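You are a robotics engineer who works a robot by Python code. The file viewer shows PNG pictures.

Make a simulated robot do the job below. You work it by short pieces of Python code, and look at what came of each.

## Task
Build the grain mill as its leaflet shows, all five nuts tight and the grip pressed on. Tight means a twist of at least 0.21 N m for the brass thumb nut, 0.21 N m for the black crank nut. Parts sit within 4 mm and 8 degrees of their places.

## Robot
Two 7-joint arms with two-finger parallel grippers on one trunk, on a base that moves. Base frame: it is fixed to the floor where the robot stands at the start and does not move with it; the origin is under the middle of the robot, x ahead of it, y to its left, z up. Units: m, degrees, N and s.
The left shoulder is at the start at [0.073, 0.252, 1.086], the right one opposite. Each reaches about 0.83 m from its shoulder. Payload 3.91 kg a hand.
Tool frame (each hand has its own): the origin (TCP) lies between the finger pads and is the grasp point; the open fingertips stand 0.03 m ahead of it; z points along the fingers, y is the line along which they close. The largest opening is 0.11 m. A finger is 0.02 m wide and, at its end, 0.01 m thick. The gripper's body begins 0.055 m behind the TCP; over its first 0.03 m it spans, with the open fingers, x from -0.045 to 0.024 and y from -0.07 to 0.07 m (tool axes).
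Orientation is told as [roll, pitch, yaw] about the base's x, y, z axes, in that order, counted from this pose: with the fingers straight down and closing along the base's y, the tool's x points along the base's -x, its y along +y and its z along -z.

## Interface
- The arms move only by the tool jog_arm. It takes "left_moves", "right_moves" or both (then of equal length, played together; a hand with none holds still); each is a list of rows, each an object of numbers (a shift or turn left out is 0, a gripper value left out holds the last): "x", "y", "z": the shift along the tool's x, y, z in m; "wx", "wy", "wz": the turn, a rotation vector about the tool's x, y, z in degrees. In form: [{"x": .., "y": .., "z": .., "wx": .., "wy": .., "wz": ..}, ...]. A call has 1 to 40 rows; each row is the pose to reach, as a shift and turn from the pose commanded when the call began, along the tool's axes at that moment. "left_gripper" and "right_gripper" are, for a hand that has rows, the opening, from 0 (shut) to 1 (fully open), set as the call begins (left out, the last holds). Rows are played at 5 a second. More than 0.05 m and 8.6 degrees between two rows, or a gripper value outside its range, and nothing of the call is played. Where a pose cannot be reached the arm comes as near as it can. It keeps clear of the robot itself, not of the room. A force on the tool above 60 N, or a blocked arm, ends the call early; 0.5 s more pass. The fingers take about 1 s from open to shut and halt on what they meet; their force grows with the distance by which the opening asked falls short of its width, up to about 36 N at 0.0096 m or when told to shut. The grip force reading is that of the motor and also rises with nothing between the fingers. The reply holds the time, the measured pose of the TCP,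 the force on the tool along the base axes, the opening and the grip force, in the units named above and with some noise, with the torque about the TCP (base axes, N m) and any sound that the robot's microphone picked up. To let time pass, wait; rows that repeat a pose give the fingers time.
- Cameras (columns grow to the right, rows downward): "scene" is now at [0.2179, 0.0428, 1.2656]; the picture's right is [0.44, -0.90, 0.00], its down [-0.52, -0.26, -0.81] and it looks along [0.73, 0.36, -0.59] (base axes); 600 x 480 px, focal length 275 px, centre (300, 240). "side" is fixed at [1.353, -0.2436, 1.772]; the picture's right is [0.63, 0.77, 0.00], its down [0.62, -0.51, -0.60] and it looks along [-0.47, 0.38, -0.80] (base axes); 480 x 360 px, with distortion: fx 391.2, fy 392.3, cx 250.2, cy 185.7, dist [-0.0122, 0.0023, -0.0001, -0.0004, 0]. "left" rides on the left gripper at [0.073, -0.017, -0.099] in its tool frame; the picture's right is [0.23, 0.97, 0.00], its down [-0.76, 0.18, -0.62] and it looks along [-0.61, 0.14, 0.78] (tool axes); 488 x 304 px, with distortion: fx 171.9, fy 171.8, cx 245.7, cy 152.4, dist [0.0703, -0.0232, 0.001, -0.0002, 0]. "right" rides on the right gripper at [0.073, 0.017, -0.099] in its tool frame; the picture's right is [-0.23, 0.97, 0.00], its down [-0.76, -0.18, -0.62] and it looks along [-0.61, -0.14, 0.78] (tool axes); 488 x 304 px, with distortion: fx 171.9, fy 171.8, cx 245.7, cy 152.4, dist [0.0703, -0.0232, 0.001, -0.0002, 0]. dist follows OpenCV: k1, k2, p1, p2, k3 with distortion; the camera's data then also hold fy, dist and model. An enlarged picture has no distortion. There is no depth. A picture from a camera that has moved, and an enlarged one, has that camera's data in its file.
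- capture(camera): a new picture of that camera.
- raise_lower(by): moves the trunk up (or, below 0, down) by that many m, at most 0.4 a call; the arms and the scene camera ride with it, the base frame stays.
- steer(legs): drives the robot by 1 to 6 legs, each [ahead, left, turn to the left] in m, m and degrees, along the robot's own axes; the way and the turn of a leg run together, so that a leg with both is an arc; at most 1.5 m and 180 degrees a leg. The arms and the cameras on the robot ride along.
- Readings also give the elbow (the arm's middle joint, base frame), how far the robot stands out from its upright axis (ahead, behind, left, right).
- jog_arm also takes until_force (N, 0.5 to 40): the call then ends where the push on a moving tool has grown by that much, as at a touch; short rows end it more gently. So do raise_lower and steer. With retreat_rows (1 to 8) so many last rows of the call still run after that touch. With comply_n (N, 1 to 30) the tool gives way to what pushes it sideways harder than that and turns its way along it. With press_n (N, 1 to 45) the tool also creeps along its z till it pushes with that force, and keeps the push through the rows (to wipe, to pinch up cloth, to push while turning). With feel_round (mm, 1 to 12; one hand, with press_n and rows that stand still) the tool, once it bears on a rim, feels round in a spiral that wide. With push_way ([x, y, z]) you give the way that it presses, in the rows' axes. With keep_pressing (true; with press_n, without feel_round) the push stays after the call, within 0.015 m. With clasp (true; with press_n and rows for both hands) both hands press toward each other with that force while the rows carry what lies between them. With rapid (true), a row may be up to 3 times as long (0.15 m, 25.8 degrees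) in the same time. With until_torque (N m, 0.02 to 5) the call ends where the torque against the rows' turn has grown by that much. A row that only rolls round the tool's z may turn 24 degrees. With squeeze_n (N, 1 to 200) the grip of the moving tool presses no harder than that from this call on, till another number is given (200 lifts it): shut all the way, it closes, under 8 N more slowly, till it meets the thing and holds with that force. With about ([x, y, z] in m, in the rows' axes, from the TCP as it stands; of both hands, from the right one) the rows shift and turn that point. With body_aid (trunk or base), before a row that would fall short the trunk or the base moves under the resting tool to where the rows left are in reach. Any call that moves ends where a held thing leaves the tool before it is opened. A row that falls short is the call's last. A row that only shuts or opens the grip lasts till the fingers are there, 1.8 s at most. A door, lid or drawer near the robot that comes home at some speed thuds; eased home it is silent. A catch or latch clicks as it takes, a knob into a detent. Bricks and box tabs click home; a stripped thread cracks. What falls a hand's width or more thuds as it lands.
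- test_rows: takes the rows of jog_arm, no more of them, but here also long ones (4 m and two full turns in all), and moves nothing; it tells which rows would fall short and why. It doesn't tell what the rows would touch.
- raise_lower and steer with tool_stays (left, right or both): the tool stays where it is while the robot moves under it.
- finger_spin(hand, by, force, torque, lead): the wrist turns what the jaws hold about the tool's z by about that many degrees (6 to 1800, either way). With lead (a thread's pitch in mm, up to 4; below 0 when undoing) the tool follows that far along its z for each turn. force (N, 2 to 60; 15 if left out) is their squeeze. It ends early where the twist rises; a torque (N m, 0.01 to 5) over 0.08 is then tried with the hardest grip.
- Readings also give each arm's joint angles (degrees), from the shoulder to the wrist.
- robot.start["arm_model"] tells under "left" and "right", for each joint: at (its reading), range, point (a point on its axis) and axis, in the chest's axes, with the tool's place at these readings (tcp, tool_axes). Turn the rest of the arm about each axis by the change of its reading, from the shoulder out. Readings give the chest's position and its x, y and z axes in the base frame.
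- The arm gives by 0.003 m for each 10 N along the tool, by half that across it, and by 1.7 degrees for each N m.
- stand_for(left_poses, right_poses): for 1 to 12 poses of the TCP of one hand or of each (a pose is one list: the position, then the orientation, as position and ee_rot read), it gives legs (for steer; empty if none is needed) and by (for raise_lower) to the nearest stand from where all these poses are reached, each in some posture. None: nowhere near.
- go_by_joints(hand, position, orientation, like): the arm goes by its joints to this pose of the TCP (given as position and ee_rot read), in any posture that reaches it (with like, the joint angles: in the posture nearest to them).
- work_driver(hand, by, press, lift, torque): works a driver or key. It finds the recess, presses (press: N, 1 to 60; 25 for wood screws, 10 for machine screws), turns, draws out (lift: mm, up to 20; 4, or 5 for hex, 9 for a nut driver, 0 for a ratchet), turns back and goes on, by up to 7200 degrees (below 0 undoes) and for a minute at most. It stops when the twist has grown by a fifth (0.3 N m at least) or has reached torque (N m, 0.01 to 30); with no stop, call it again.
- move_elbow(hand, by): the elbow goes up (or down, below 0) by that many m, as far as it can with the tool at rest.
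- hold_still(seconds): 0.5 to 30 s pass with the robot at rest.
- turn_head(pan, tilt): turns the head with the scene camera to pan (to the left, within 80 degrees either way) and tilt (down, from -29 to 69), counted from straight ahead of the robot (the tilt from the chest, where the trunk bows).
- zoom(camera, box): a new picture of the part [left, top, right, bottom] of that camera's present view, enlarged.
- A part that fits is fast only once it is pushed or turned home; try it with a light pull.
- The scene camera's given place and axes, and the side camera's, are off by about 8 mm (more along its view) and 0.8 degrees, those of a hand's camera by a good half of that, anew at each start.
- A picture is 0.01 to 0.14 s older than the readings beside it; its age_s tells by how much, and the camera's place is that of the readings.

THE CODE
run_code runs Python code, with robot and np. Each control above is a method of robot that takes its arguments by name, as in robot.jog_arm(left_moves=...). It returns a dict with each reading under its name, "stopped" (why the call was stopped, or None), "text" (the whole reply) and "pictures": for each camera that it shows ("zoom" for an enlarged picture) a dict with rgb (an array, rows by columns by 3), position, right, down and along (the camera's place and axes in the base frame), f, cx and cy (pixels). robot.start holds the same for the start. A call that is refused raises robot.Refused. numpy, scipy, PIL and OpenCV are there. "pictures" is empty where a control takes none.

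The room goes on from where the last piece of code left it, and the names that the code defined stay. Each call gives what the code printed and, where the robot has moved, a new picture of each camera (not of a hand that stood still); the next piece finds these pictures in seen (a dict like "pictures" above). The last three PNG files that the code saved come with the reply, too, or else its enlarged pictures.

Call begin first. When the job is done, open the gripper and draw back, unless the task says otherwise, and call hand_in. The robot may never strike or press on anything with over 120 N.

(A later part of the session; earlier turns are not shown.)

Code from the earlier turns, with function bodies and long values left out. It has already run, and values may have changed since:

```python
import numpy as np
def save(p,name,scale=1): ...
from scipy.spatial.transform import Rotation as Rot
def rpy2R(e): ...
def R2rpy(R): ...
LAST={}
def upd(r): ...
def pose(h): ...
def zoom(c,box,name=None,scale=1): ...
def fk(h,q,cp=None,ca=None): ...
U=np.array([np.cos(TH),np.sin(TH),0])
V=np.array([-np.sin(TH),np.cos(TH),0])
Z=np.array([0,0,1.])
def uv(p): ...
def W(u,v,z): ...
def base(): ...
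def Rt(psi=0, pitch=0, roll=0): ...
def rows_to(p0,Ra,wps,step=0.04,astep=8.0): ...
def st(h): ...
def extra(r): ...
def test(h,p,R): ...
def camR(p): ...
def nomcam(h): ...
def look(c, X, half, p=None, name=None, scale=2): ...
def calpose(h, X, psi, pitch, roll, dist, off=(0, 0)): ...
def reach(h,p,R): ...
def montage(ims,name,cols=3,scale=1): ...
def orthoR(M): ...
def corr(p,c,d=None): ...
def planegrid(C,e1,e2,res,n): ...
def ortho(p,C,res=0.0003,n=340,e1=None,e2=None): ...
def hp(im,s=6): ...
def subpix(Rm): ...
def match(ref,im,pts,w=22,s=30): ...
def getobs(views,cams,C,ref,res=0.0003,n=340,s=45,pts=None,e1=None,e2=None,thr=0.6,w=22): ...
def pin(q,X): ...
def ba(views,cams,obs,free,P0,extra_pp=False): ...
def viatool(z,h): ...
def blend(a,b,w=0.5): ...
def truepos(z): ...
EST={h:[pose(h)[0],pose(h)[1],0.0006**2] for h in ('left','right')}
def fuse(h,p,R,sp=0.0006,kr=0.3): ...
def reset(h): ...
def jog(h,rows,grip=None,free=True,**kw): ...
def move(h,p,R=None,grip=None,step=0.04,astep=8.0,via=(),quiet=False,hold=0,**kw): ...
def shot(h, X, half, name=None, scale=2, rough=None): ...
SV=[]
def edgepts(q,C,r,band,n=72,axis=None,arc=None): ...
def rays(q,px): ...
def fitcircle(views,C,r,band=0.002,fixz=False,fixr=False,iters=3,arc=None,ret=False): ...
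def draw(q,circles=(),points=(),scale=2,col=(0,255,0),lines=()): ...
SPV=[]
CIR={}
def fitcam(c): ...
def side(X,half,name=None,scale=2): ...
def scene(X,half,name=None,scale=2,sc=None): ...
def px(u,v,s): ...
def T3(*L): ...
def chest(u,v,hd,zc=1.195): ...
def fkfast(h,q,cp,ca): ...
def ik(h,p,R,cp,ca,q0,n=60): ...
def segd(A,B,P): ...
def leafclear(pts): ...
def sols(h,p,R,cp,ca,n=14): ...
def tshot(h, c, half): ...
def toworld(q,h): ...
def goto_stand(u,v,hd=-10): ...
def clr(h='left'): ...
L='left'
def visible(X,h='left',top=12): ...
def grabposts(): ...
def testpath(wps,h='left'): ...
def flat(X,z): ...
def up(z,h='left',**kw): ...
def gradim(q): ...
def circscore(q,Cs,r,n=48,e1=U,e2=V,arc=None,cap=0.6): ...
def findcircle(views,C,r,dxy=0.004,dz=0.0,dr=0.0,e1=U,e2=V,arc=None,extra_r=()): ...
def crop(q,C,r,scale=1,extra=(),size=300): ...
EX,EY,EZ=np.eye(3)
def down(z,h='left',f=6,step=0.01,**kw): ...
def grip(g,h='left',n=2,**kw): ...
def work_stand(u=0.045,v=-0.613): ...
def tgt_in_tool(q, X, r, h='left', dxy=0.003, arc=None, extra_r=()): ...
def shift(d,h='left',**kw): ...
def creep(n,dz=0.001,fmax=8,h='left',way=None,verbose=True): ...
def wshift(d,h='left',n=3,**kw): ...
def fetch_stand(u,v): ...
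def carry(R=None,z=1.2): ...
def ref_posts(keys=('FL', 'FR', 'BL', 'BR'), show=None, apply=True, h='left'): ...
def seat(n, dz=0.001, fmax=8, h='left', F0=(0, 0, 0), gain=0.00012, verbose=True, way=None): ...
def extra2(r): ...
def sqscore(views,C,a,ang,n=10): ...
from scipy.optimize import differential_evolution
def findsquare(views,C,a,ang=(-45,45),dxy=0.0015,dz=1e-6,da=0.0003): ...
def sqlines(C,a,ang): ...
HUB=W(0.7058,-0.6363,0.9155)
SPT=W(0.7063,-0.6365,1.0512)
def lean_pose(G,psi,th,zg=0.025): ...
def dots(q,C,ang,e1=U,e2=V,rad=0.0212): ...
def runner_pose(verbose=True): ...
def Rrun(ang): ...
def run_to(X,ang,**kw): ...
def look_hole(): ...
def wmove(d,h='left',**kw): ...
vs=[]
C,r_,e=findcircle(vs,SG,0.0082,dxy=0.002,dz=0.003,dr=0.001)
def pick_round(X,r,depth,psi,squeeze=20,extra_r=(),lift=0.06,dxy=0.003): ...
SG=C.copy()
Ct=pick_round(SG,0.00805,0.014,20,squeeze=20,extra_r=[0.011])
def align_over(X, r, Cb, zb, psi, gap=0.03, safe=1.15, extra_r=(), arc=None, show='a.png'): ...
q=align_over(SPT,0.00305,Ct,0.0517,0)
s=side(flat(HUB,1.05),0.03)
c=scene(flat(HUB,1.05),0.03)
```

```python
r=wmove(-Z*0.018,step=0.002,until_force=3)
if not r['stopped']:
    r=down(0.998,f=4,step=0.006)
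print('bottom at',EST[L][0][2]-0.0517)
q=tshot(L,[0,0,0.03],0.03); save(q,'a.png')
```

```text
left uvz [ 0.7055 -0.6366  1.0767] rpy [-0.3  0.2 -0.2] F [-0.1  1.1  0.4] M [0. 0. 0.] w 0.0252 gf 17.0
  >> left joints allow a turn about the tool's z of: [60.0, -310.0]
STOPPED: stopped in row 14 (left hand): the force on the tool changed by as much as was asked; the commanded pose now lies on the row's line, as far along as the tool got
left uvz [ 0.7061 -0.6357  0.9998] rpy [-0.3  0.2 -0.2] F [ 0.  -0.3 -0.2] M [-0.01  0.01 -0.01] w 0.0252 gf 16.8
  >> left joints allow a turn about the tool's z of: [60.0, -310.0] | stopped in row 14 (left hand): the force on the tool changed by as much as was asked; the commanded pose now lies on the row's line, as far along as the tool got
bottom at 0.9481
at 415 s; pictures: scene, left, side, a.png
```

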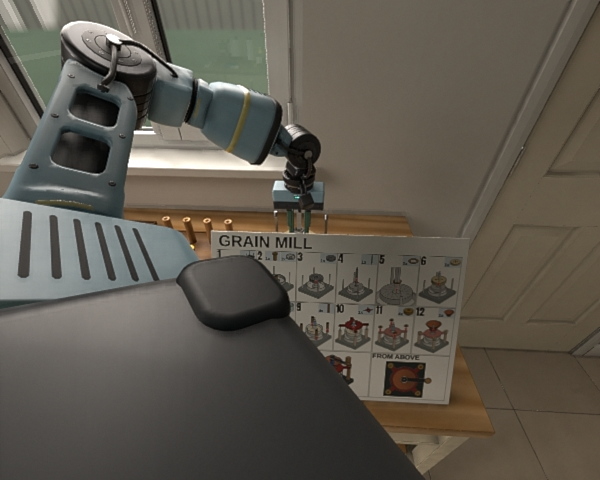

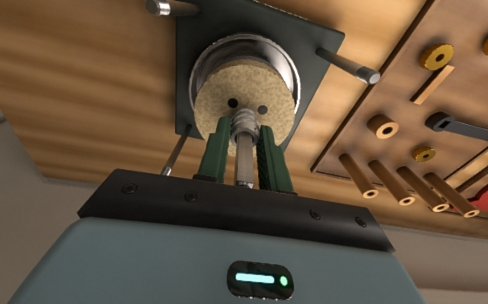

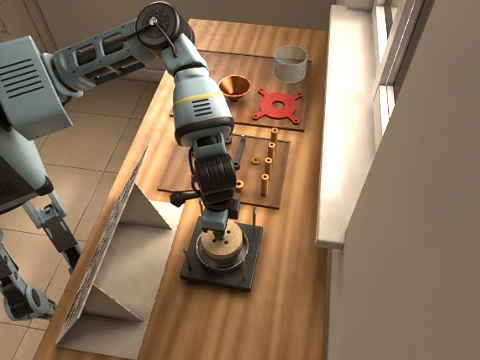

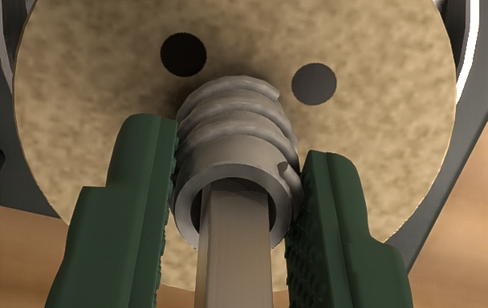

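```python
grip(0.33); up(1.12,step=0.03)
BL_=CIR['blue'][0].copy()
print(testpath([(flat(BL_,1.08),Rt(20)),(flat(BL_,0.905),Rt(20))]))
move(L,flat(BL_,1.08),Rt(20),quiet=True); clr()
move(L,flat(BL_,0.975),Rt(20),hold=2); clr()
vs=[shot(L,BL_-Z*0.012,0.025),side(BL_,0.03),SV[1][1],SV[2][1]]
C,r_,e=findcircle(vs,BL_,0.0081,dxy=0.002,dz=0.003,dr=0.0005,extra_r=[0.011]); print('in',uv(C),r_*2000,e)
montage([crop(q,C,r_) for q in vs],'a.png',4)
```

```text
left uvz [ 0.7061 -0.6357  0.9998] rpy [-0.3  0.2 -0.2] F [ 0.  -0.4  0.2] M [ 0.03 -0.01  0.03] w 0.0361 gf 0.3
  >> left joints allow a turn about the tool's z of: [60.0, -310.0]
every row is in reach
  q [  66.  142.  -73.  115.  -64.   67. -136.] elbow [ 0.328 -0.208  1.378] upper 0.271 fore 0.271 chest z 1.2114
left uvz [ 0.604  -0.2981  0.974 ] rpy [ 0.1  0.  20.3] F [0.5 0.5 0.9] M [-0.01 -0.    0.01] w 0.0361 gf 0.0
  >> left joints allow a turn about the tool's z of: [40.0, -360.0]
  q [  65.  133.  -87.  116.  -74.   52. -131.] elbow [ 0.372 -0.206  1.346] upper 0.271 fore 0.225 chest z 1.21
in [ 0.6053 -0.2978  0.8939] 16.0 0.95
at 421 s; pictures: scene, left, side, a.png
```

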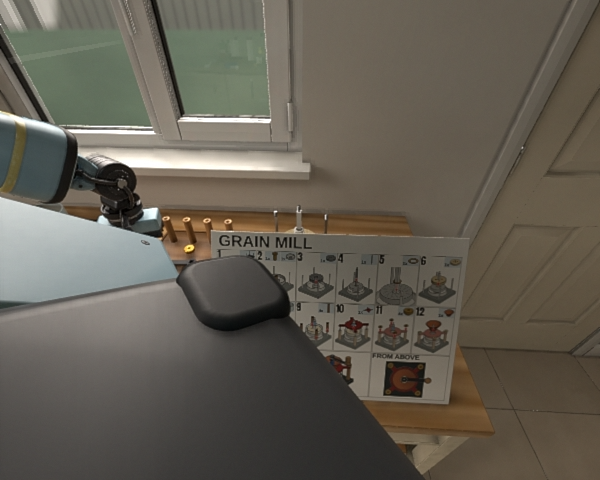

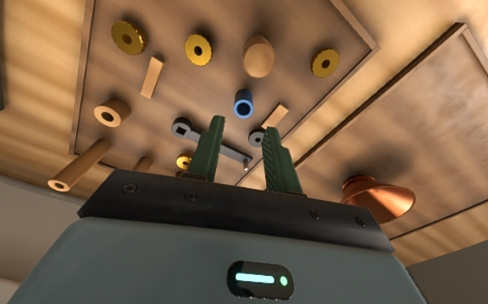

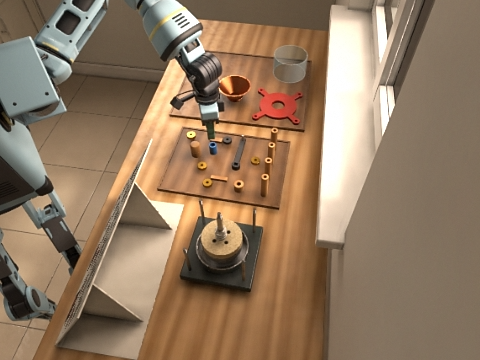

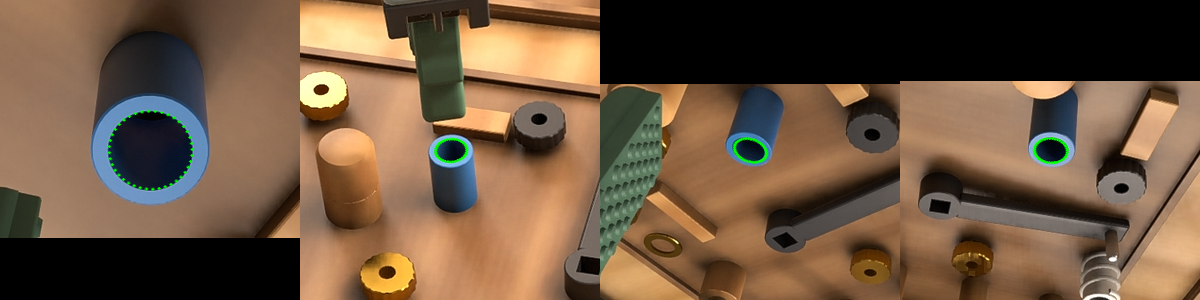

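```python
BL_=C.copy()
Ct=pick_round(BL_,0.008,0.016,20,squeeze=20,extra_r=[0.011])
zb=Ct[2]+0.0359
up(1.08,step=0.03); move(L,W(0.70,-0.42,1.15),Rt(10),quiet=True)
q=align_over(SPT,0.00305,Ct,zb,0,show='b.png')
r=wmove(-Z*0.040,step=0.005,until_force=3,hold=1)
save(scene(flat(HUB,1.05),0.03),'b.png')
```

```text
above [-0.5135 -0.5022 37.718 ] 0.94
round [ 0.0794  0.8586 14.2453] 0.96 [ 0.6056 -0.2982  0.9082]
left uvz [ 0.6062 -0.298   0.9088] rpy [ 0.   0.  19.9] F [ 0.1  0.4 -0.7] M [-0.02 -0.02  0.01] w 0.0204 gf 21.2
  >> left joints allow a turn about the tool's z of: [40.0, -360.0]
left uvz [ 0.605  -0.2985  0.9687] rpy [ 0.   0.  19.9] F [ 0.  -0.1  0.1] M [ 0.   -0.01 -0.02] w 0.0204 gf 20.8
  >> left joints allow a turn about the tool's z of: [40.0, -360.0]
held [ 0.1     0.2    14.2453] 0.92
target [ 0.0517 -0.3632 80.5113] 1.0 d [-0.1293 -0.5362]
target [ 0.2648  0.6647 80.3802] 1.0 d [0.0608 0.4994]
left uvz [ 0.7073 -0.6372  1.0918] rpy [ 0.1 -0.3  0.2] F [ 0.  -0.8 -0.8] M [ 0.03  0.01 -0.02] w 0.0204 gf 21.4
  >> left joints allow a turn about the tool's z of: [60.0, -310.0]
at 438 s; pictures: scene, left, side, a.png, b.png
```

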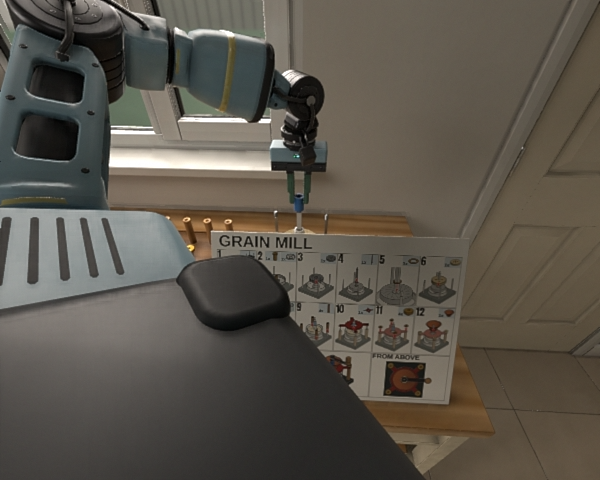

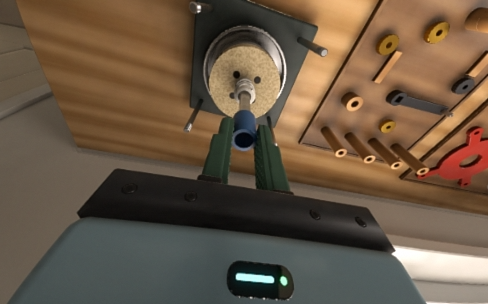

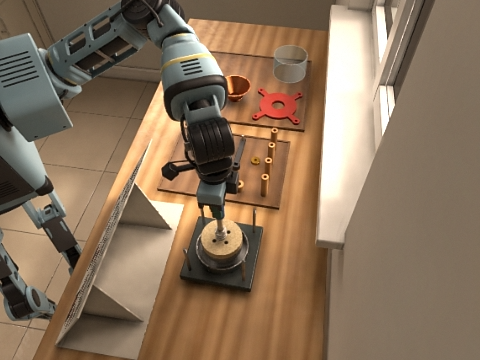

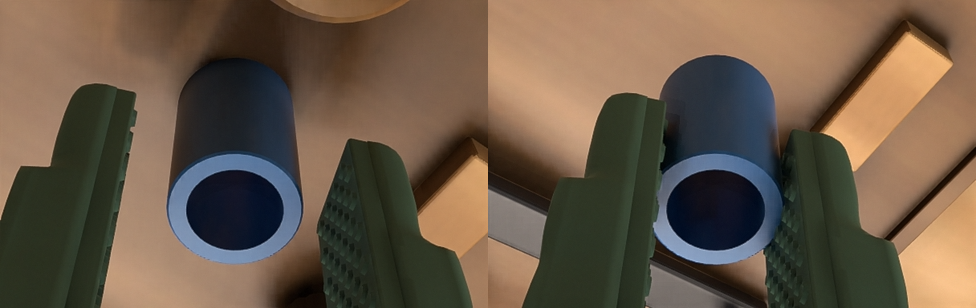

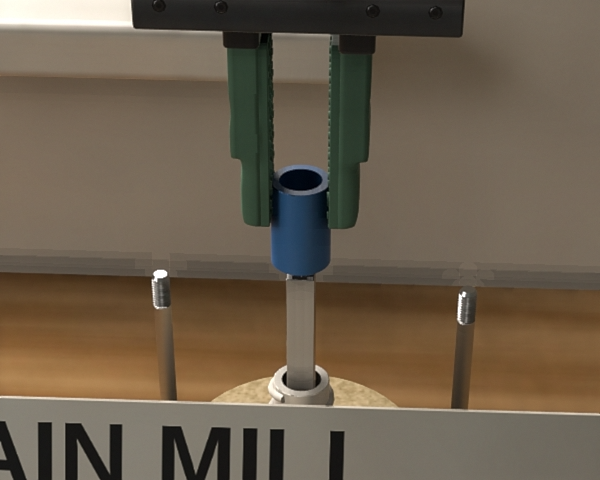

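```python
r=wmove(-Z*0.016,step=0.002,until_force=3)
if not r['stopped']:
    r=down(0.9837+zb-0.003,f=4,step=0.006)
print('bottom at',EST[L][0][2]-zb)
q=tshot(L,[0,0,0.03],0.03); save(q,'a.png')
```

```text
left uvz [ 0.7071 -0.6358  1.0751] rpy [ 0.  -0.3  0.2] F [ 0.3 -0.4  0. ] M [ 0.02 -0.02 -0.03] w 0.0204 gf 21.0
  >> left joints allow a turn about the tool's z of: [60.0, -310.0]
STOPPED: stopped in row 8 (left hand): the force on the tool changed by as much as was asked; the commanded pose now lies on the row's line, as far along as the tool got
left uvz [ 0.7057 -0.6365  1.0353] rpy [ 0.  -0.3  0.2] F [-0.5  0.5 -1.1] M [ 0.01  0.01 -0.02] w 0.0204 gf 21.4
  >> left joints allow a turn about the tool's z of: [60.0, -310.0] | stopped in row 8 (left hand): the force on the tool changed by as much as was asked; the commanded pose now lies on the row's line, as far along as the tool got
bottom at 0.9851546970543423
at 443 s; pictures: scene, left, side, a.png
```

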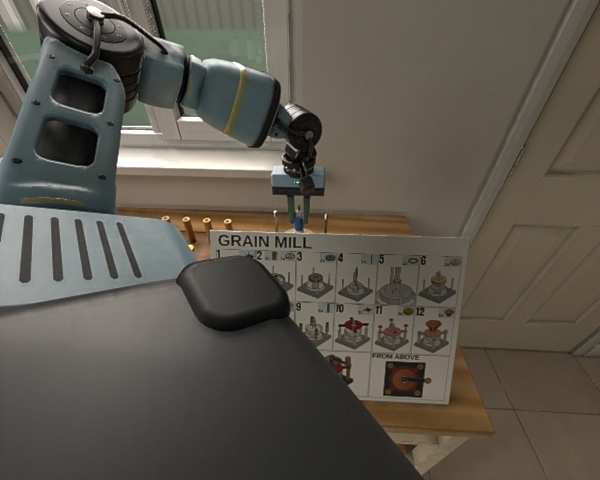

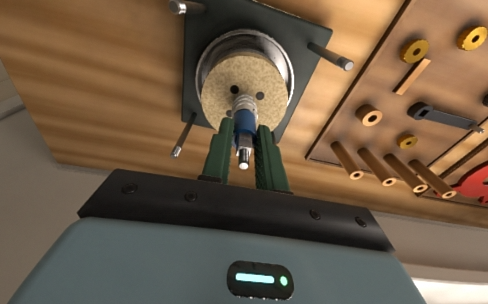

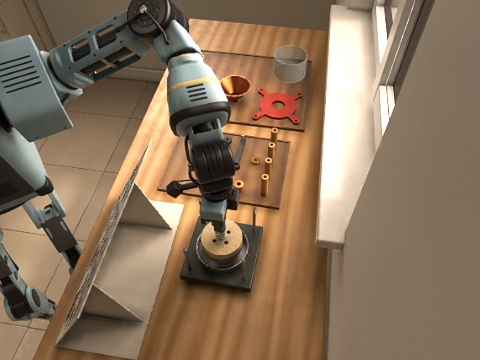

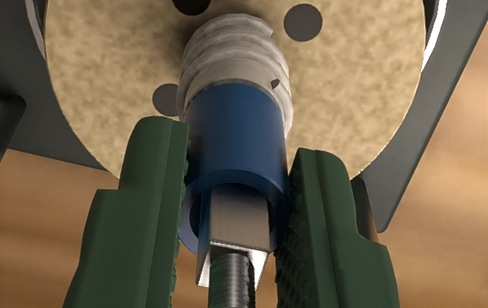

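```python
grip(0.3); up(1.13,step=0.03)
fetch_stand(0.04,0.13)
GL=CIR['glass'][0].copy(); vs=[]
for p,R in [(flat(GL,1.06)-U*0.05,Rt(0)),(flat(GL,1.05)-U*0.0585+V*0.01,Rt(90,25))]:
    if not reach(L,p,R): print('no',test(L,p,R)); continue
    move(L,p,R,hold=2,grip=0.25); clr(); vs.append(shot(L,GL-Z*0.02,0.08))
vs.append(side(GL-Z*0.03,0.08))
Co,ro,e=findcircle(vs,GL,0.061,dxy=0.003,dz=0.004,dr=0.001); print('out',uv(Co),ro*2000,e)
Ci,ri,e=findcircle(vs,Co,0.058,dxy=0.001,dz=0.002,dr=0.001); print('in',uv(Ci),ri*2000,e)
montage([draw(q,[(Co,ro),(Ci,ri,(255,0,0))],scale=1.3) for q in vs],'a.png',3)
```

```text
left uvz [ 0.7058 -0.6365  1.0353] rpy [ 0.  -0.3  0.2] F [-0.2  0.1  0.7] M [-0.03 -0.   -0.02] w 0.0325 gf 0.0
  >> left joints allow a turn about the tool's z of: [60.0, -310.0]
steer None (array([0.0358, 0.1271]), -9.0)
left uvz [0.748  0.139  1.0608] rpy [ 0.2  0.1 -0. ] F [-0.4 -0.2  0.5] M [ 0.01 -0.02  0.  ] w 0.0276 gf 0.0
  >> left joints allow a turn about the tool's z of: [50.0, -320.0]
  q [  -9.  119.    9.   87.  -62.   72. -127.] elbow [0.549 0.356 1.336] upper 0.804 fore 0.694 chest z 1.2107
left uvz [0.7406 0.1487 1.0512] rpy [-0.1 25.3 90.1] F [ 0.4  0.2 -0.1] M [-0.01 -0.04 -0.01] w 0.0276 gf 0.0
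  >> left joints allow a turn about the tool's z of: [130.0, -280.0]
  q [ 16. 112. -18.  93. -46.  52. -54.] elbow [0.523 0.424 1.322] upper 0.805 fore 0.772 chest z 1.2126
out [0.8003 0.14   0.9361] 123.33333333333334 0.84
in [0.8    0.14   0.9365] 115.03333333333335 0.79
at 457 s; pictures: scene, right, left, side, a.png
```

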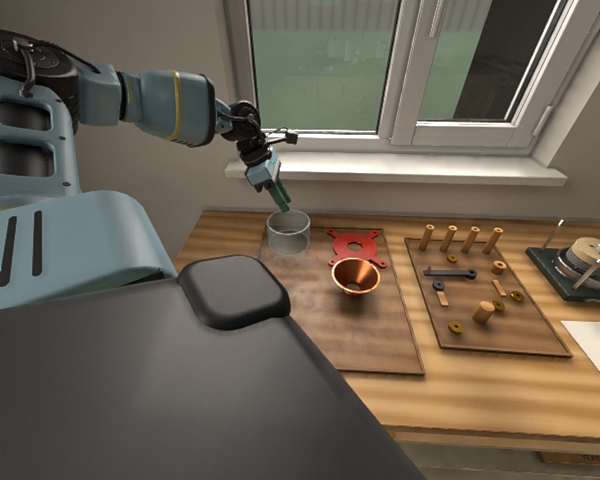

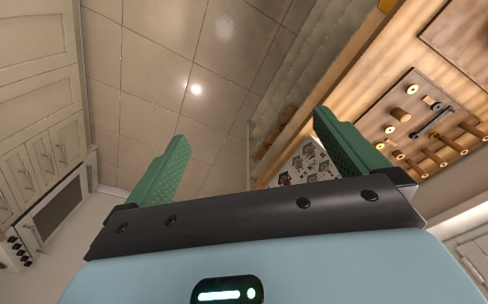

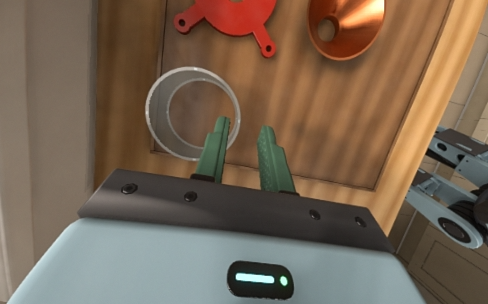

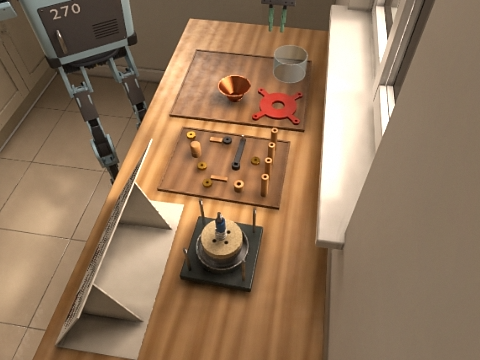

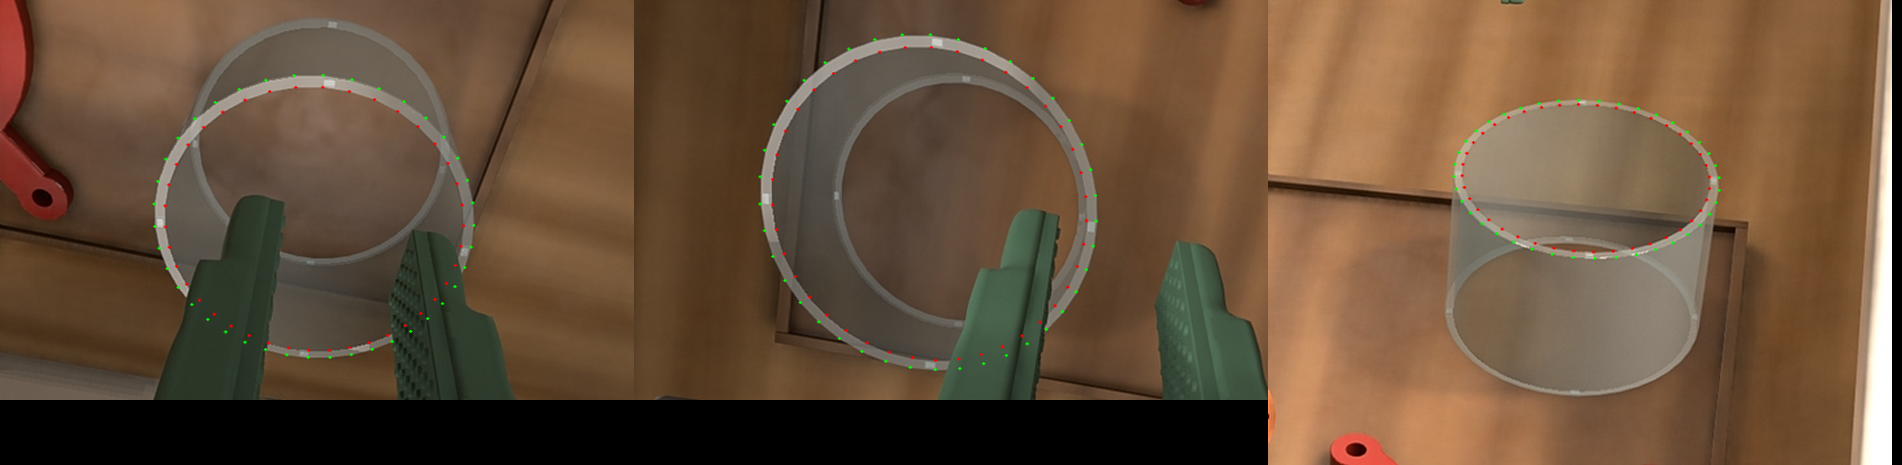

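```python
GL=W(0.8002,0.140,0.9363); G=GL-U*0.0592
p,R=lean_pose(G+Z*0.025,90,25,0.0235); move(L,p,R,grip=0.16,quiet=True,step=0.02,hold=1)
p,R=EST[L][:2]; q=tshot(L,R.T@(GL-p),0.075); Ch,e=tgt_in_tool(q,GL,0.0616,extra_r=[0.0575]); d=R@Ch+p-GL; print(uv(d)*1000,e)
assert e>0.4
p,R=lean_pose(G-Z*0.007+d*[1,1,0],90,25,0.0235); r=move(L,p,R,step=0.005,until_force=3,hold=1); clr()
p,R=EST[L][:2]; qg0=tshot(L,R.T@(GL-p),0.075); Ch,e=tgt_in_tool(qg0,GL,0.0616,extra_r=[0.0575]); print(Ch*1000,e)
GT=dict(C=Ch.copy(),e1=R.T@U,e2=R.T@V,e3=R.T@Z)
def ring_pose(q,T,rs,zs,span=0.09,dx=0.003):
    # pose of a ring-shaped part in tool axes: circles of radius rs at heights zs along its axis
    def mk(x):
        Rr=Rot.from_rotvec(x[3]*T['e1']+x[4]*T['e2']).as_matrix(); return T['C']+x[0]*T['e1']+x[1]*T['e2']+x[2]*T['e3'],Rr@T['e1'],Rr@T['e2'],Rr@T['e3']
    def f(x):
        C,a,b,c=mk(x); return -np.mean([circscore(q,(C+c*z)[None],r,n=72,e1=a,e2=b,cap=0.5)[0] for r,z in zip(rs,zs)])
    s=differential_evolution(f,[(-dx,dx)]*2+[(-1.5*dx,1.5*dx)]+[(-span,span)]*2,seed=0,popsize=16,maxiter=90,polish=False,tol=0.003,x0=np.zeros(5))
    C,a,b,c=mk(s.x); print('shift',np.round(s.x[:3]*1000,2),'tilt',np.round(np.degrees(s.x[3:]),2),round(-s.fun,2)); return dict(C=C,e1=a,e2=b,e3=c)
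GRS=[0.0616,0.0575,0.0616,0.0575];GZS=[0,0,-0.0783,-0.0783]
G0=ring_pose(qg0,GT,GRS,GZS,span=0.04,dx=0.002)
save(qg0,'a.png')
```

```text
[-0.5 -0.2  0. ] 0.86
left uvz [0.7408 0.1496 0.9498] rpy [-0.1 25.3 90. ] F [ 0.4  0.6 -0.4] M [ 0.04 -0.02 -0.01] w 0.0175 gf 0.1
  >> left joints allow a turn about the tool's z of: [120.0, -300.0]
  q [  3. 104. -13.  92. -52.  43. -55.] elbow [0.543 0.418 1.266] upper 0.803 fore 0.765 chest z 1.2101
[  3.4882 -59.965   17.0916] 0.71
shift [-0.33 -0.07  0.6 ] tilt [ 0.38 -0.21] 0.74
at 460 s; pictures: scene, left, side, a.png
```

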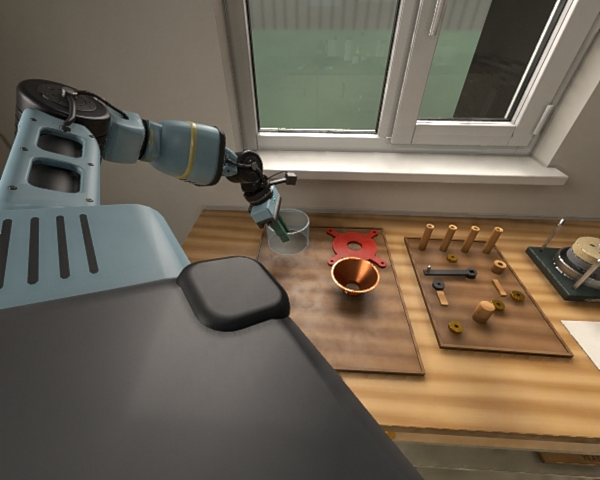

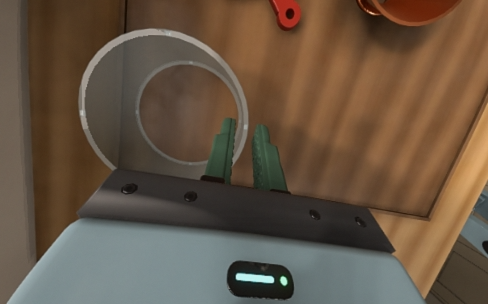

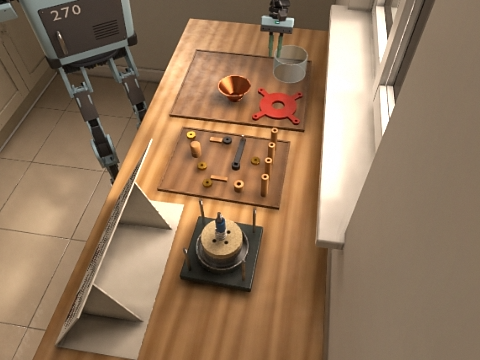

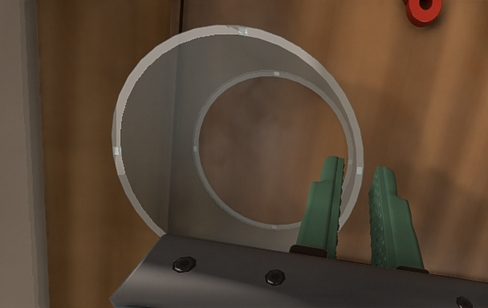

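```python
shift([0,-0.0005,0]); GT=dict(G0); GT['C']=GT['C']+np.array([0,0.0005,0])
grip(0,squeeze_n=200,n=4)
wmove(Z*0.015,step=0.003,hold=1); r=upd(robot.hold_still(seconds=2)); st(L)
q=tshot(L,GT['C'],0.075); G1=ring_pose(q,GT,GRS,GZS)
r=upd(robot.hold_still(seconds=6)); q=tshot(L,GT['C'],0.075); G2=ring_pose(q,GT,GRS,GZS)
montage([q,scene(GL-Z*0.01,0.08)],'a.png',2)
```

```text
left uvz [0.7412 0.1497 0.9502] rpy [ 0.  25.3 90.1] F [ 0.9 -0.2 -0.2] M [0.   0.11 0.02] w 0.0046 gf 36.1
  >> left joints allow a turn about the tool's z of: [120.0, -300.0]
left uvz [0.7411 0.1507 0.9656] rpy [ 0.  25.3 90.1] F [-0.7 -1.  -1.4] M [0.04 0.07 0.01] w 0.0046 gf 35.7
  >> left joints allow a turn about the tool's z of: [120.0, -290.0]
left uvz [0.741  0.1508 0.9653] rpy [ 0.1 25.2 90. ] F [ 0.1  1.5 -2.6] M [0.02 0.08 0.01] w 0.0046 gf 35.7
shift [-0.26  1.17 -0.13] tilt [-0.01 -0.16] 0.72
shift [-0.35  1.31  0.01] tilt [-0.15 -0.25] 0.73
at 471 s; pictures: scene, left, side, a.png
```

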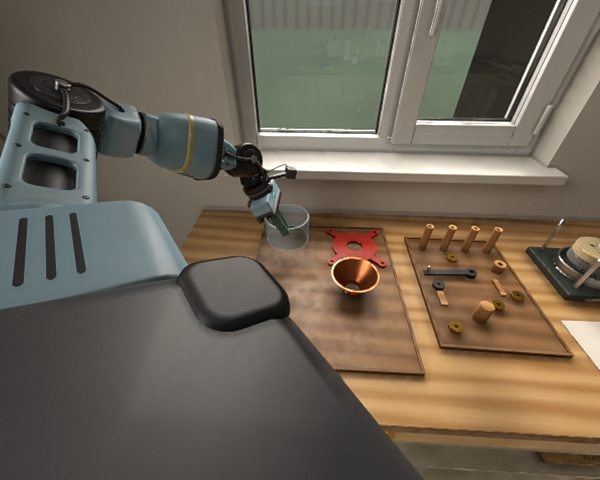

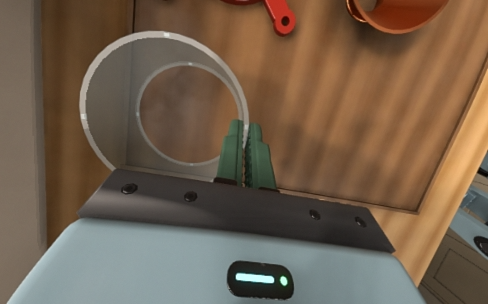

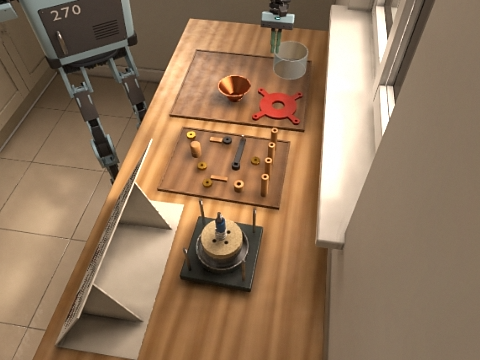

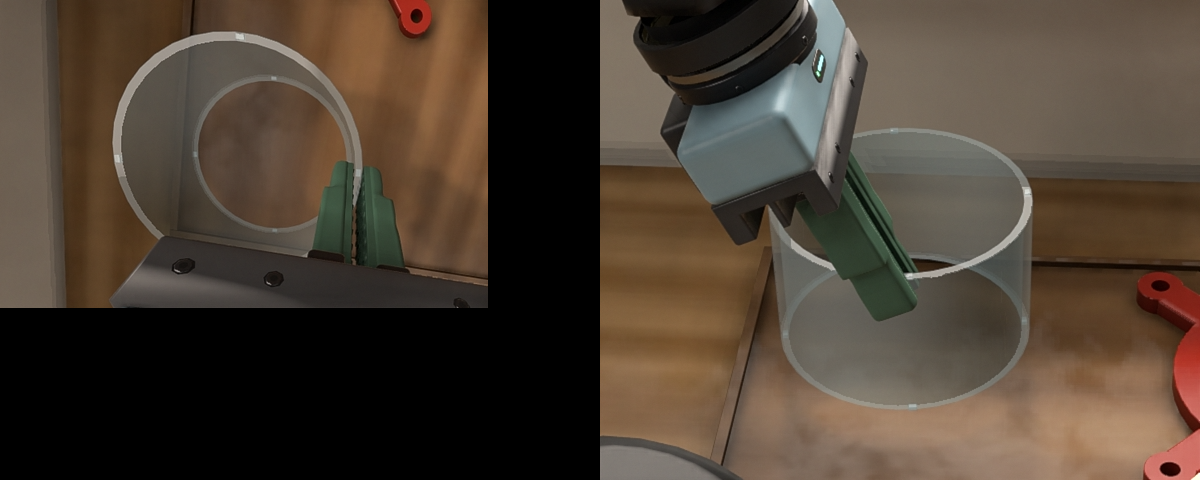

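```python
GT=G2
def Rpart(T,ang=0):
    d=np.cos(np.radians(ang))*U+np.sin(np.radians(ang))*V
    return np.stack([d,np.cross(Z,d),Z],1)@np.stack([T['e1'],T['e2'],T['e3']],1).T
def part_to(T,X,ang=0,**kw):
    R=Rpart(T,ang); return move(L,X-R@T['C'],R,**kw)
up(1.22,step=0.025); (bu,bv),_=base(); move(L,W(bu+0.62,bv,1.22),quiet=True,step=0.025); work_stand()
PANC=W(0.7054,-0.6368,0.903)
part_to(GT,flat(PANC,1.19),step=0.025,quiet=True)
part_to(GT,flat(PANC,0.949+0.0783+0.015),step=0.012,hold=2,until_force=3); clr()
q=tshot(L,GT['C'],0.075); G3=ring_pose(q,GT,GRS,GZS,span=0.04,dx=0.002)
p,R=EST[L][:2]; q2=tshot(L,R.T@(PANC-p),0.075); Ch,e=tgt_in_tool(q2,PANC,0.0659,extra_r=[0.063]); print('pan',uv(R@Ch+p),e,'glass',uv(R@G3['C']+p),uv(R@G3['e3']))
montage([q2,side(flat(HUB,0.96),0.11)],'a.png',2)
```

```text
steer None (array([ 0.0459, -0.6106]), -9.4)
left uvz [ 0.6457 -0.6263  1.0563] rpy [ 0.3 25.1 90. ] F [ 1.  -1.  -2.4] M [0.04 0.06 0.03] w 0.0046 gf 35.9
  >> left joints allow a turn about the tool's z of: [150.0, -260.0]
  q [ 25. 122. -26. 118. -50.  39. -38.] elbow [ 0.502 -0.314  1.373] upper 0.239 fore 0.171 chest z 1.2111
shift [ 0.07 -0.08 -0.26] tilt [-0.15  0.06] 0.67
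pan [ 0.7067 -0.6365  0.903 ] 0.54 glass [ 0.7048 -0.6361  1.0422] [0.0002 0.0014 1.    ]
at 488 s; pictures: scene, right, left, side, a.png
```

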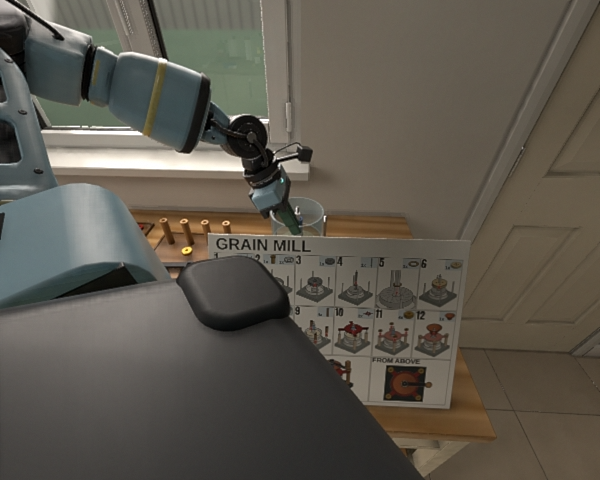

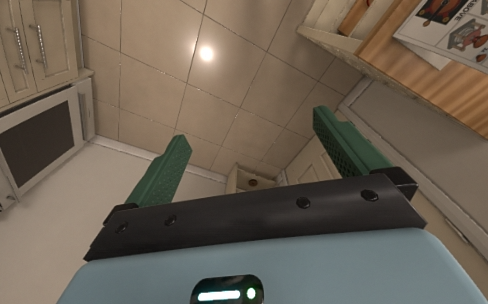

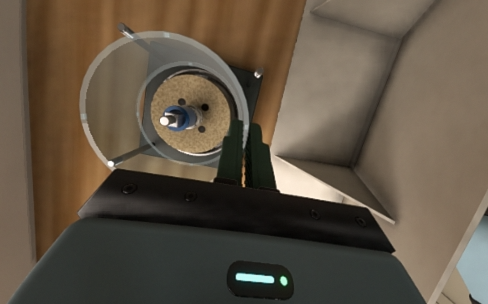

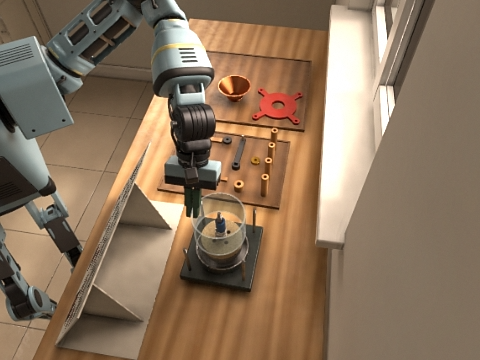

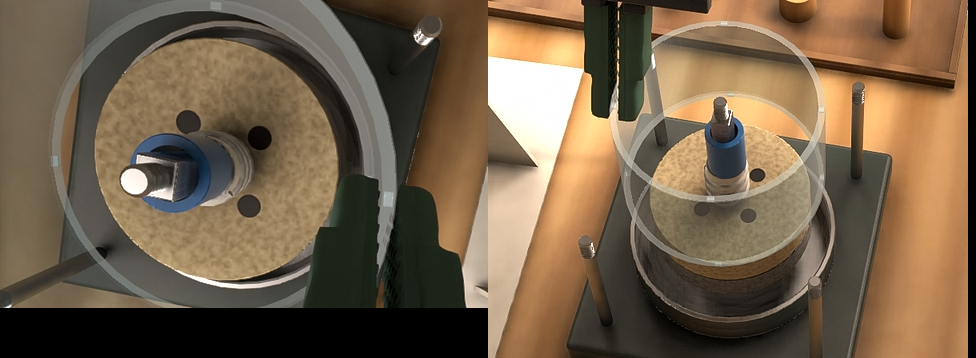

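```python
GT=G3
s0=side(flat(HUB,0.93),0.08); Cp,r_,e=findcircle([s0],PANC,0.0659,dxy=0.003,extra_r=[0.063]); print('pan (side)',uv(Cp),e)
part_to(GT,W(0.7062,-0.6366,0.9865),step=0.006,hold=2,until_force=3); clr()
s=side(flat(HUB,0.94),0.085); p,R=EST[L][:2]
GW=ring_pose(s,dict(C=p+R@GT['C'],e1=U,e2=V,e3=Z),GRS,GZS,span=0.02,dx=0.002); print('glass (side)',uv(GW['C']),uv(GW['C']-0.0783*GW['e3']))
q2=tshot(L,R.T@(flat(HUB,0.949)-p),0.075); Ch,e=tgt_in_tool(q2,flat(HUB,0.949),0.05); print('runner',uv(R@Ch+p),e,'glass',uv(R@GT['C']+p))
montage([q2,s],'a.png',2)
```

```text
pan (side) [ 0.7053 -0.6382  0.903 ] 0.67
left uvz [ 0.6466 -0.6278  1.0016] rpy [ 0.2 25.1 90. ] F [ 0.   0.9 -1.8] M [-0.02  0.1   0.  ] w 0.0046 gf 36.0
  >> left joints allow a turn about the tool's z of: [140.0, -280.0]
  q [ 17. 118. -26. 118. -56.  32. -36.] elbow [ 0.525 -0.324  1.349] upper 0.225 fore 0.139 chest z 1.2111
shift [-0.49  1.02 -2.65] tilt [0.53 0.15] 0.68
glass (side) [ 0.7053 -0.6358  0.9844] [ 0.7051 -0.6351  0.9061]
runner [ 0.7055 -0.6368  0.949 ] 0.75 glass [ 0.7058 -0.6369  0.9871]
at 491 s; pictures: scene, left, side, a.png
```

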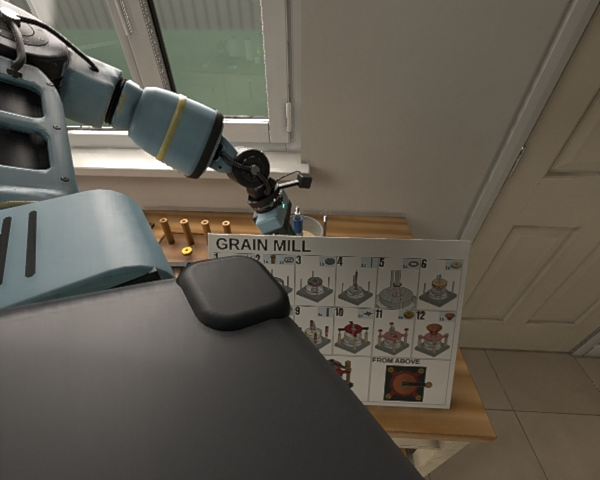

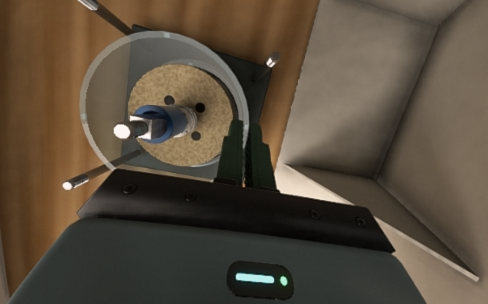

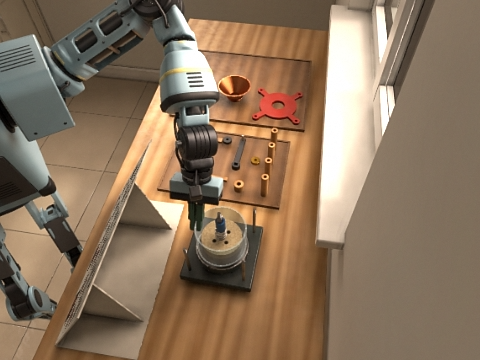

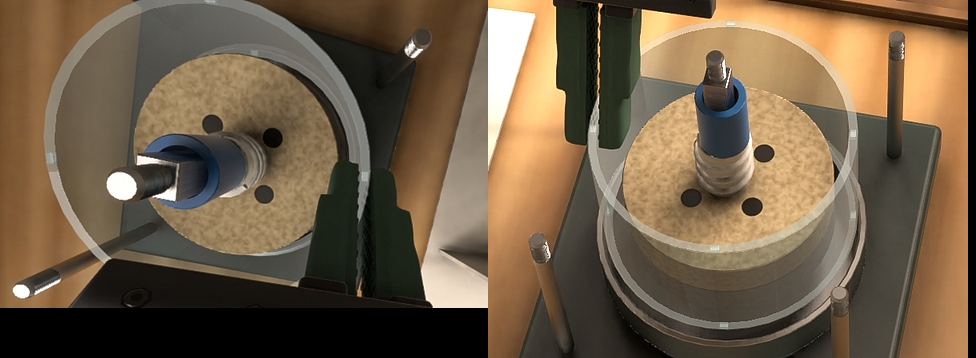

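```python
wmove(W(-0.0002,-0.0002,0),quiet=True)
r=wmove(-Z*0.031,step=0.002,until_force=2.5); clr()
p,R=EST[L][:2]; print('glass top',uv(p+R@GT['C']),'low corner',uv(p+R@np.array([-0.0095,0,0.03])))
s=side(flat(HUB,0.94),0.085); save(s,'a.png',1.5)
```

```text
STOPPED: stopped in row 15 (left hand): the force on the tool changed by as much as was asked; the commanded pose now lies on the row's line, as far along as the tool got
left uvz [ 0.6455 -0.6277  0.9773] rpy [ 0.2 25.1 90. ] F [-0.2  0.5  0.3] M [0.01 0.06 0.02] w 0.0046 gf 35.9
  >> left joints allow a turn about the tool's z of: [140.0, -290.0] | stopped in row 15 (left hand): the force on the tool changed by as much as was asked; the commanded pose now lies on the row's line, as far along as the tool got
  q [ 12. 117. -25. 118. -58.  28. -36.] elbow [ 0.533 -0.332  1.34 ] upper 0.219 fore 0.126 chest z 1.2104
glass top [ 0.7043 -0.6371  0.9635] low corner [ 0.6454 -0.6319  0.9461]
at 495 s; pictures: scene, left, side, a.png
```

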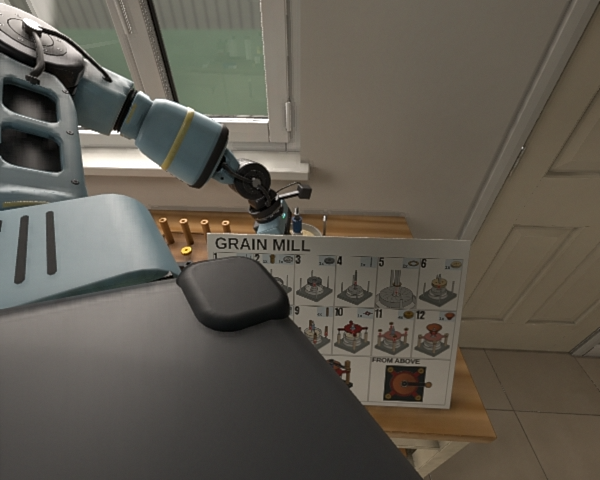

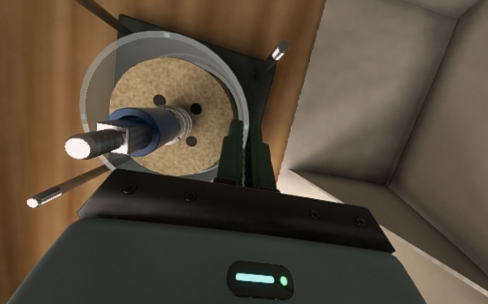

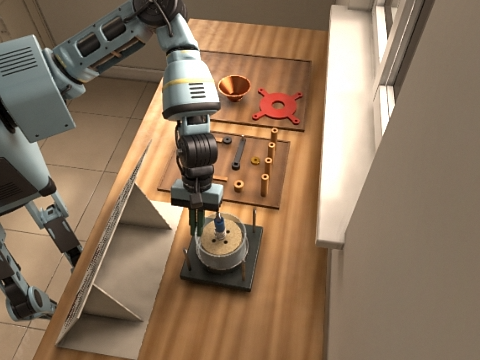

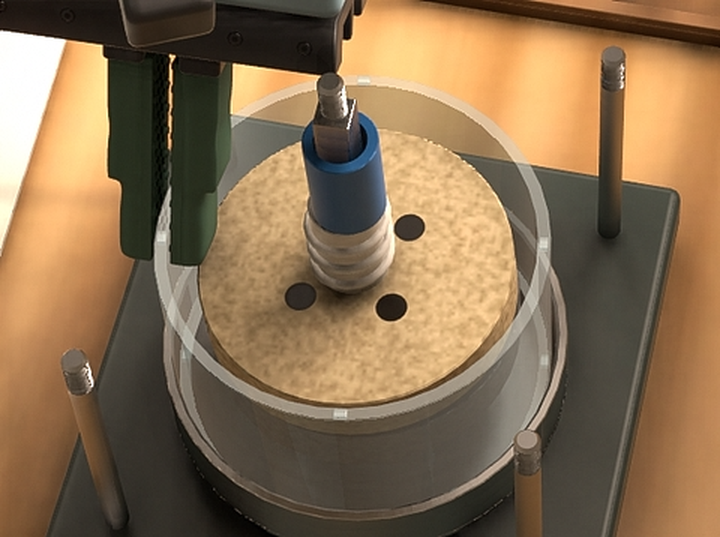

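```python
wmove(Z*0.003,quiet=True,hold=1)
r=grip(0.085,n=5)
wmove(Z*0.03,step=0.005,quiet=True)
wmove(Z*0.11,step=0.02,quiet=True)
move(L,flat(HUB,1.13),Rt(0),grip=0.3,hold=2)
q=shot(L,flat(HUB,0.95),0.08); s=side(flat(HUB,0.94),0.085)
C,r_,e=findcircle([q,s],flat(HUB,0.957),0.0616,dxy=0.003,dz=0.004,extra_r=[0.0575]); print('glass',uv(C),e)
q3=shot(L,flat(HUB,1.04),0.02); C,r_,e=findcircle([q3],SPT,0.00305,dxy=0.004); print('spindle top',uv(C),e)
Cs,a_,ang,e=findsquare([q3],flat(C,1.0345),0.0051,ang=(-30,30)); print('square',uv(Cs),a_*2000,ang,e)
montage([q,s],'a.png',2)
```

```text
left uvz [ 0.6474 -0.6281  0.9796] rpy [ 0.8 25.2 90.2] F [0.7 0.  0.5] M [ 0.   -0.01  0.01] w 0.0092 gf 0.1
  >> left joints allow a turn about the tool's z of: [140.0, -290.0]
left uvz [ 0.7061 -0.6367  1.1305] rpy [-0.2 -0.1  0.3] F [ 0.4 -0.2  0.2] M [-0.02 -0.01  0.01] w 0.0331 gf 0.1
  >> left joints allow a turn about the tool's z of: [60.0, -310.0]
glass [ 0.704  -0.6363  0.9559] 0.89
spindle top [ 0.7056 -0.6367  1.0512] 1.0
square [ 0.706  -0.6366  1.0345] 10.454094343533137 -1.5388655603665014 0.73
at 503 s; pictures: scene, left, side, a.png
```

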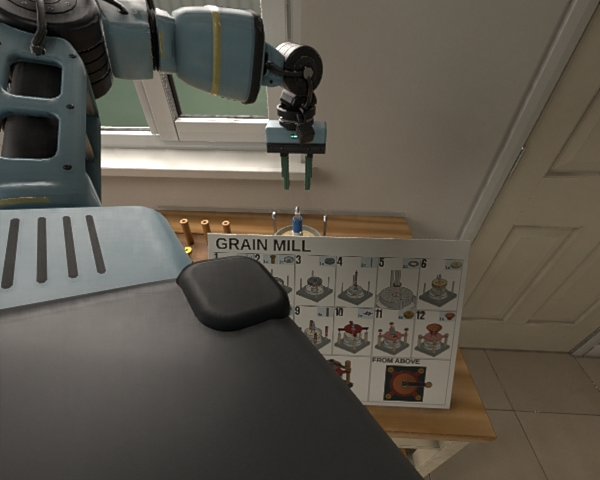

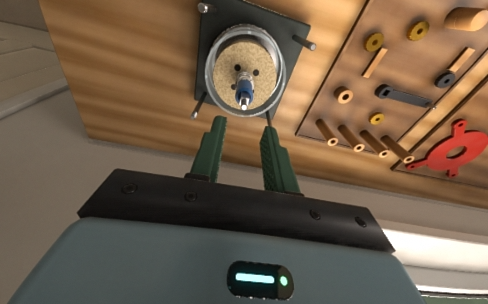

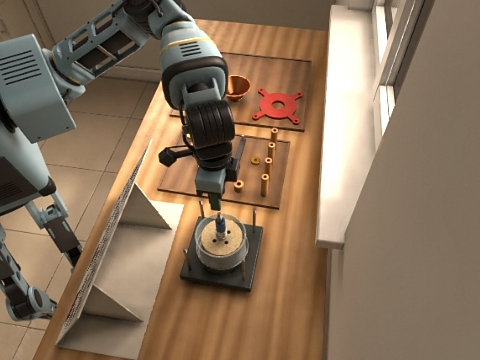

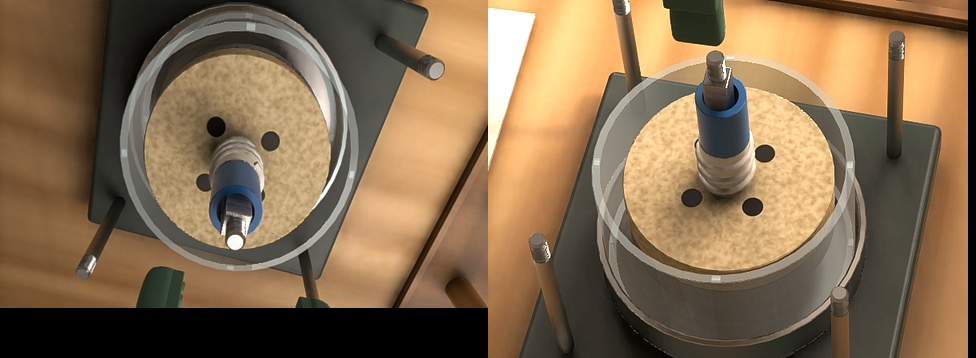

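```python
SPC=[W(0.7845,-0.4327,0.941),W(0.7854,-0.3723,0.941),W(0.7863,-0.3126,0.941),W(0.787,-0.253,0.941)]
move(L,W(0.785,-0.43,1.13),Rt(20),quiet=True)
move(L,flat(SPC[0],1.02),Rt(20),hold=2,grip=0.29); clr()
a=shot(L,SPC[0],0.02); s=side(W(0.786,-0.34,0.93),0.07)
C,r_,e=findcircle([a,SPV[0],SPV[1],SPV[2]],SPC[0],0.01,dxy=0.002,dz=0.002,dr=0.0005); print(uv(C),r_*2000,e)
Ci,ri,e=findcircle([a],C,0.005,dxy=0.0015,dr=0.001); print(uv(Ci),ri*2000,e)
for i in range(4):
    Cx,r_,e=findcircle([s],SPC[i],0.01,dxy=0.004,extra_r=[ri]); print(i,uv(Cx),e); SPC[i]=Cx
montage([draw(a,[(Ci,ri)],scale=1),s],'a.png',2)
```

```text
left uvz [ 0.7821 -0.4323  1.0191] rpy [-0.2 -0.1 20.3] F [-0.3  0.3  0.9] M [ 0.03 -0.03 -0.01] w 0.0318 gf 0.0
  >> left joints allow a turn about the tool's z of: [50.0, -350.0]
  q [  36.  107.  -36.   84.  -71.   74. -125.] elbow [ 0.523 -0.286  1.287] upper 0.214 fore 0.237 chest z 1.2086
[ 0.7836 -0.4321  0.9418] 19.5 0.97
[ 0.7831 -0.4323  0.9418] 8.966666666666667 1.0
0 [ 0.7844 -0.4328  0.941 ] 0.99
1 [ 0.7869 -0.3689  0.941 ] 0.21
2 [ 0.7859 -0.3131  0.941 ] 0.16
3 [ 0.7912 -0.2575  0.941 ] 0.28
at 506 s; pictures: scene, left, side, a.png
```

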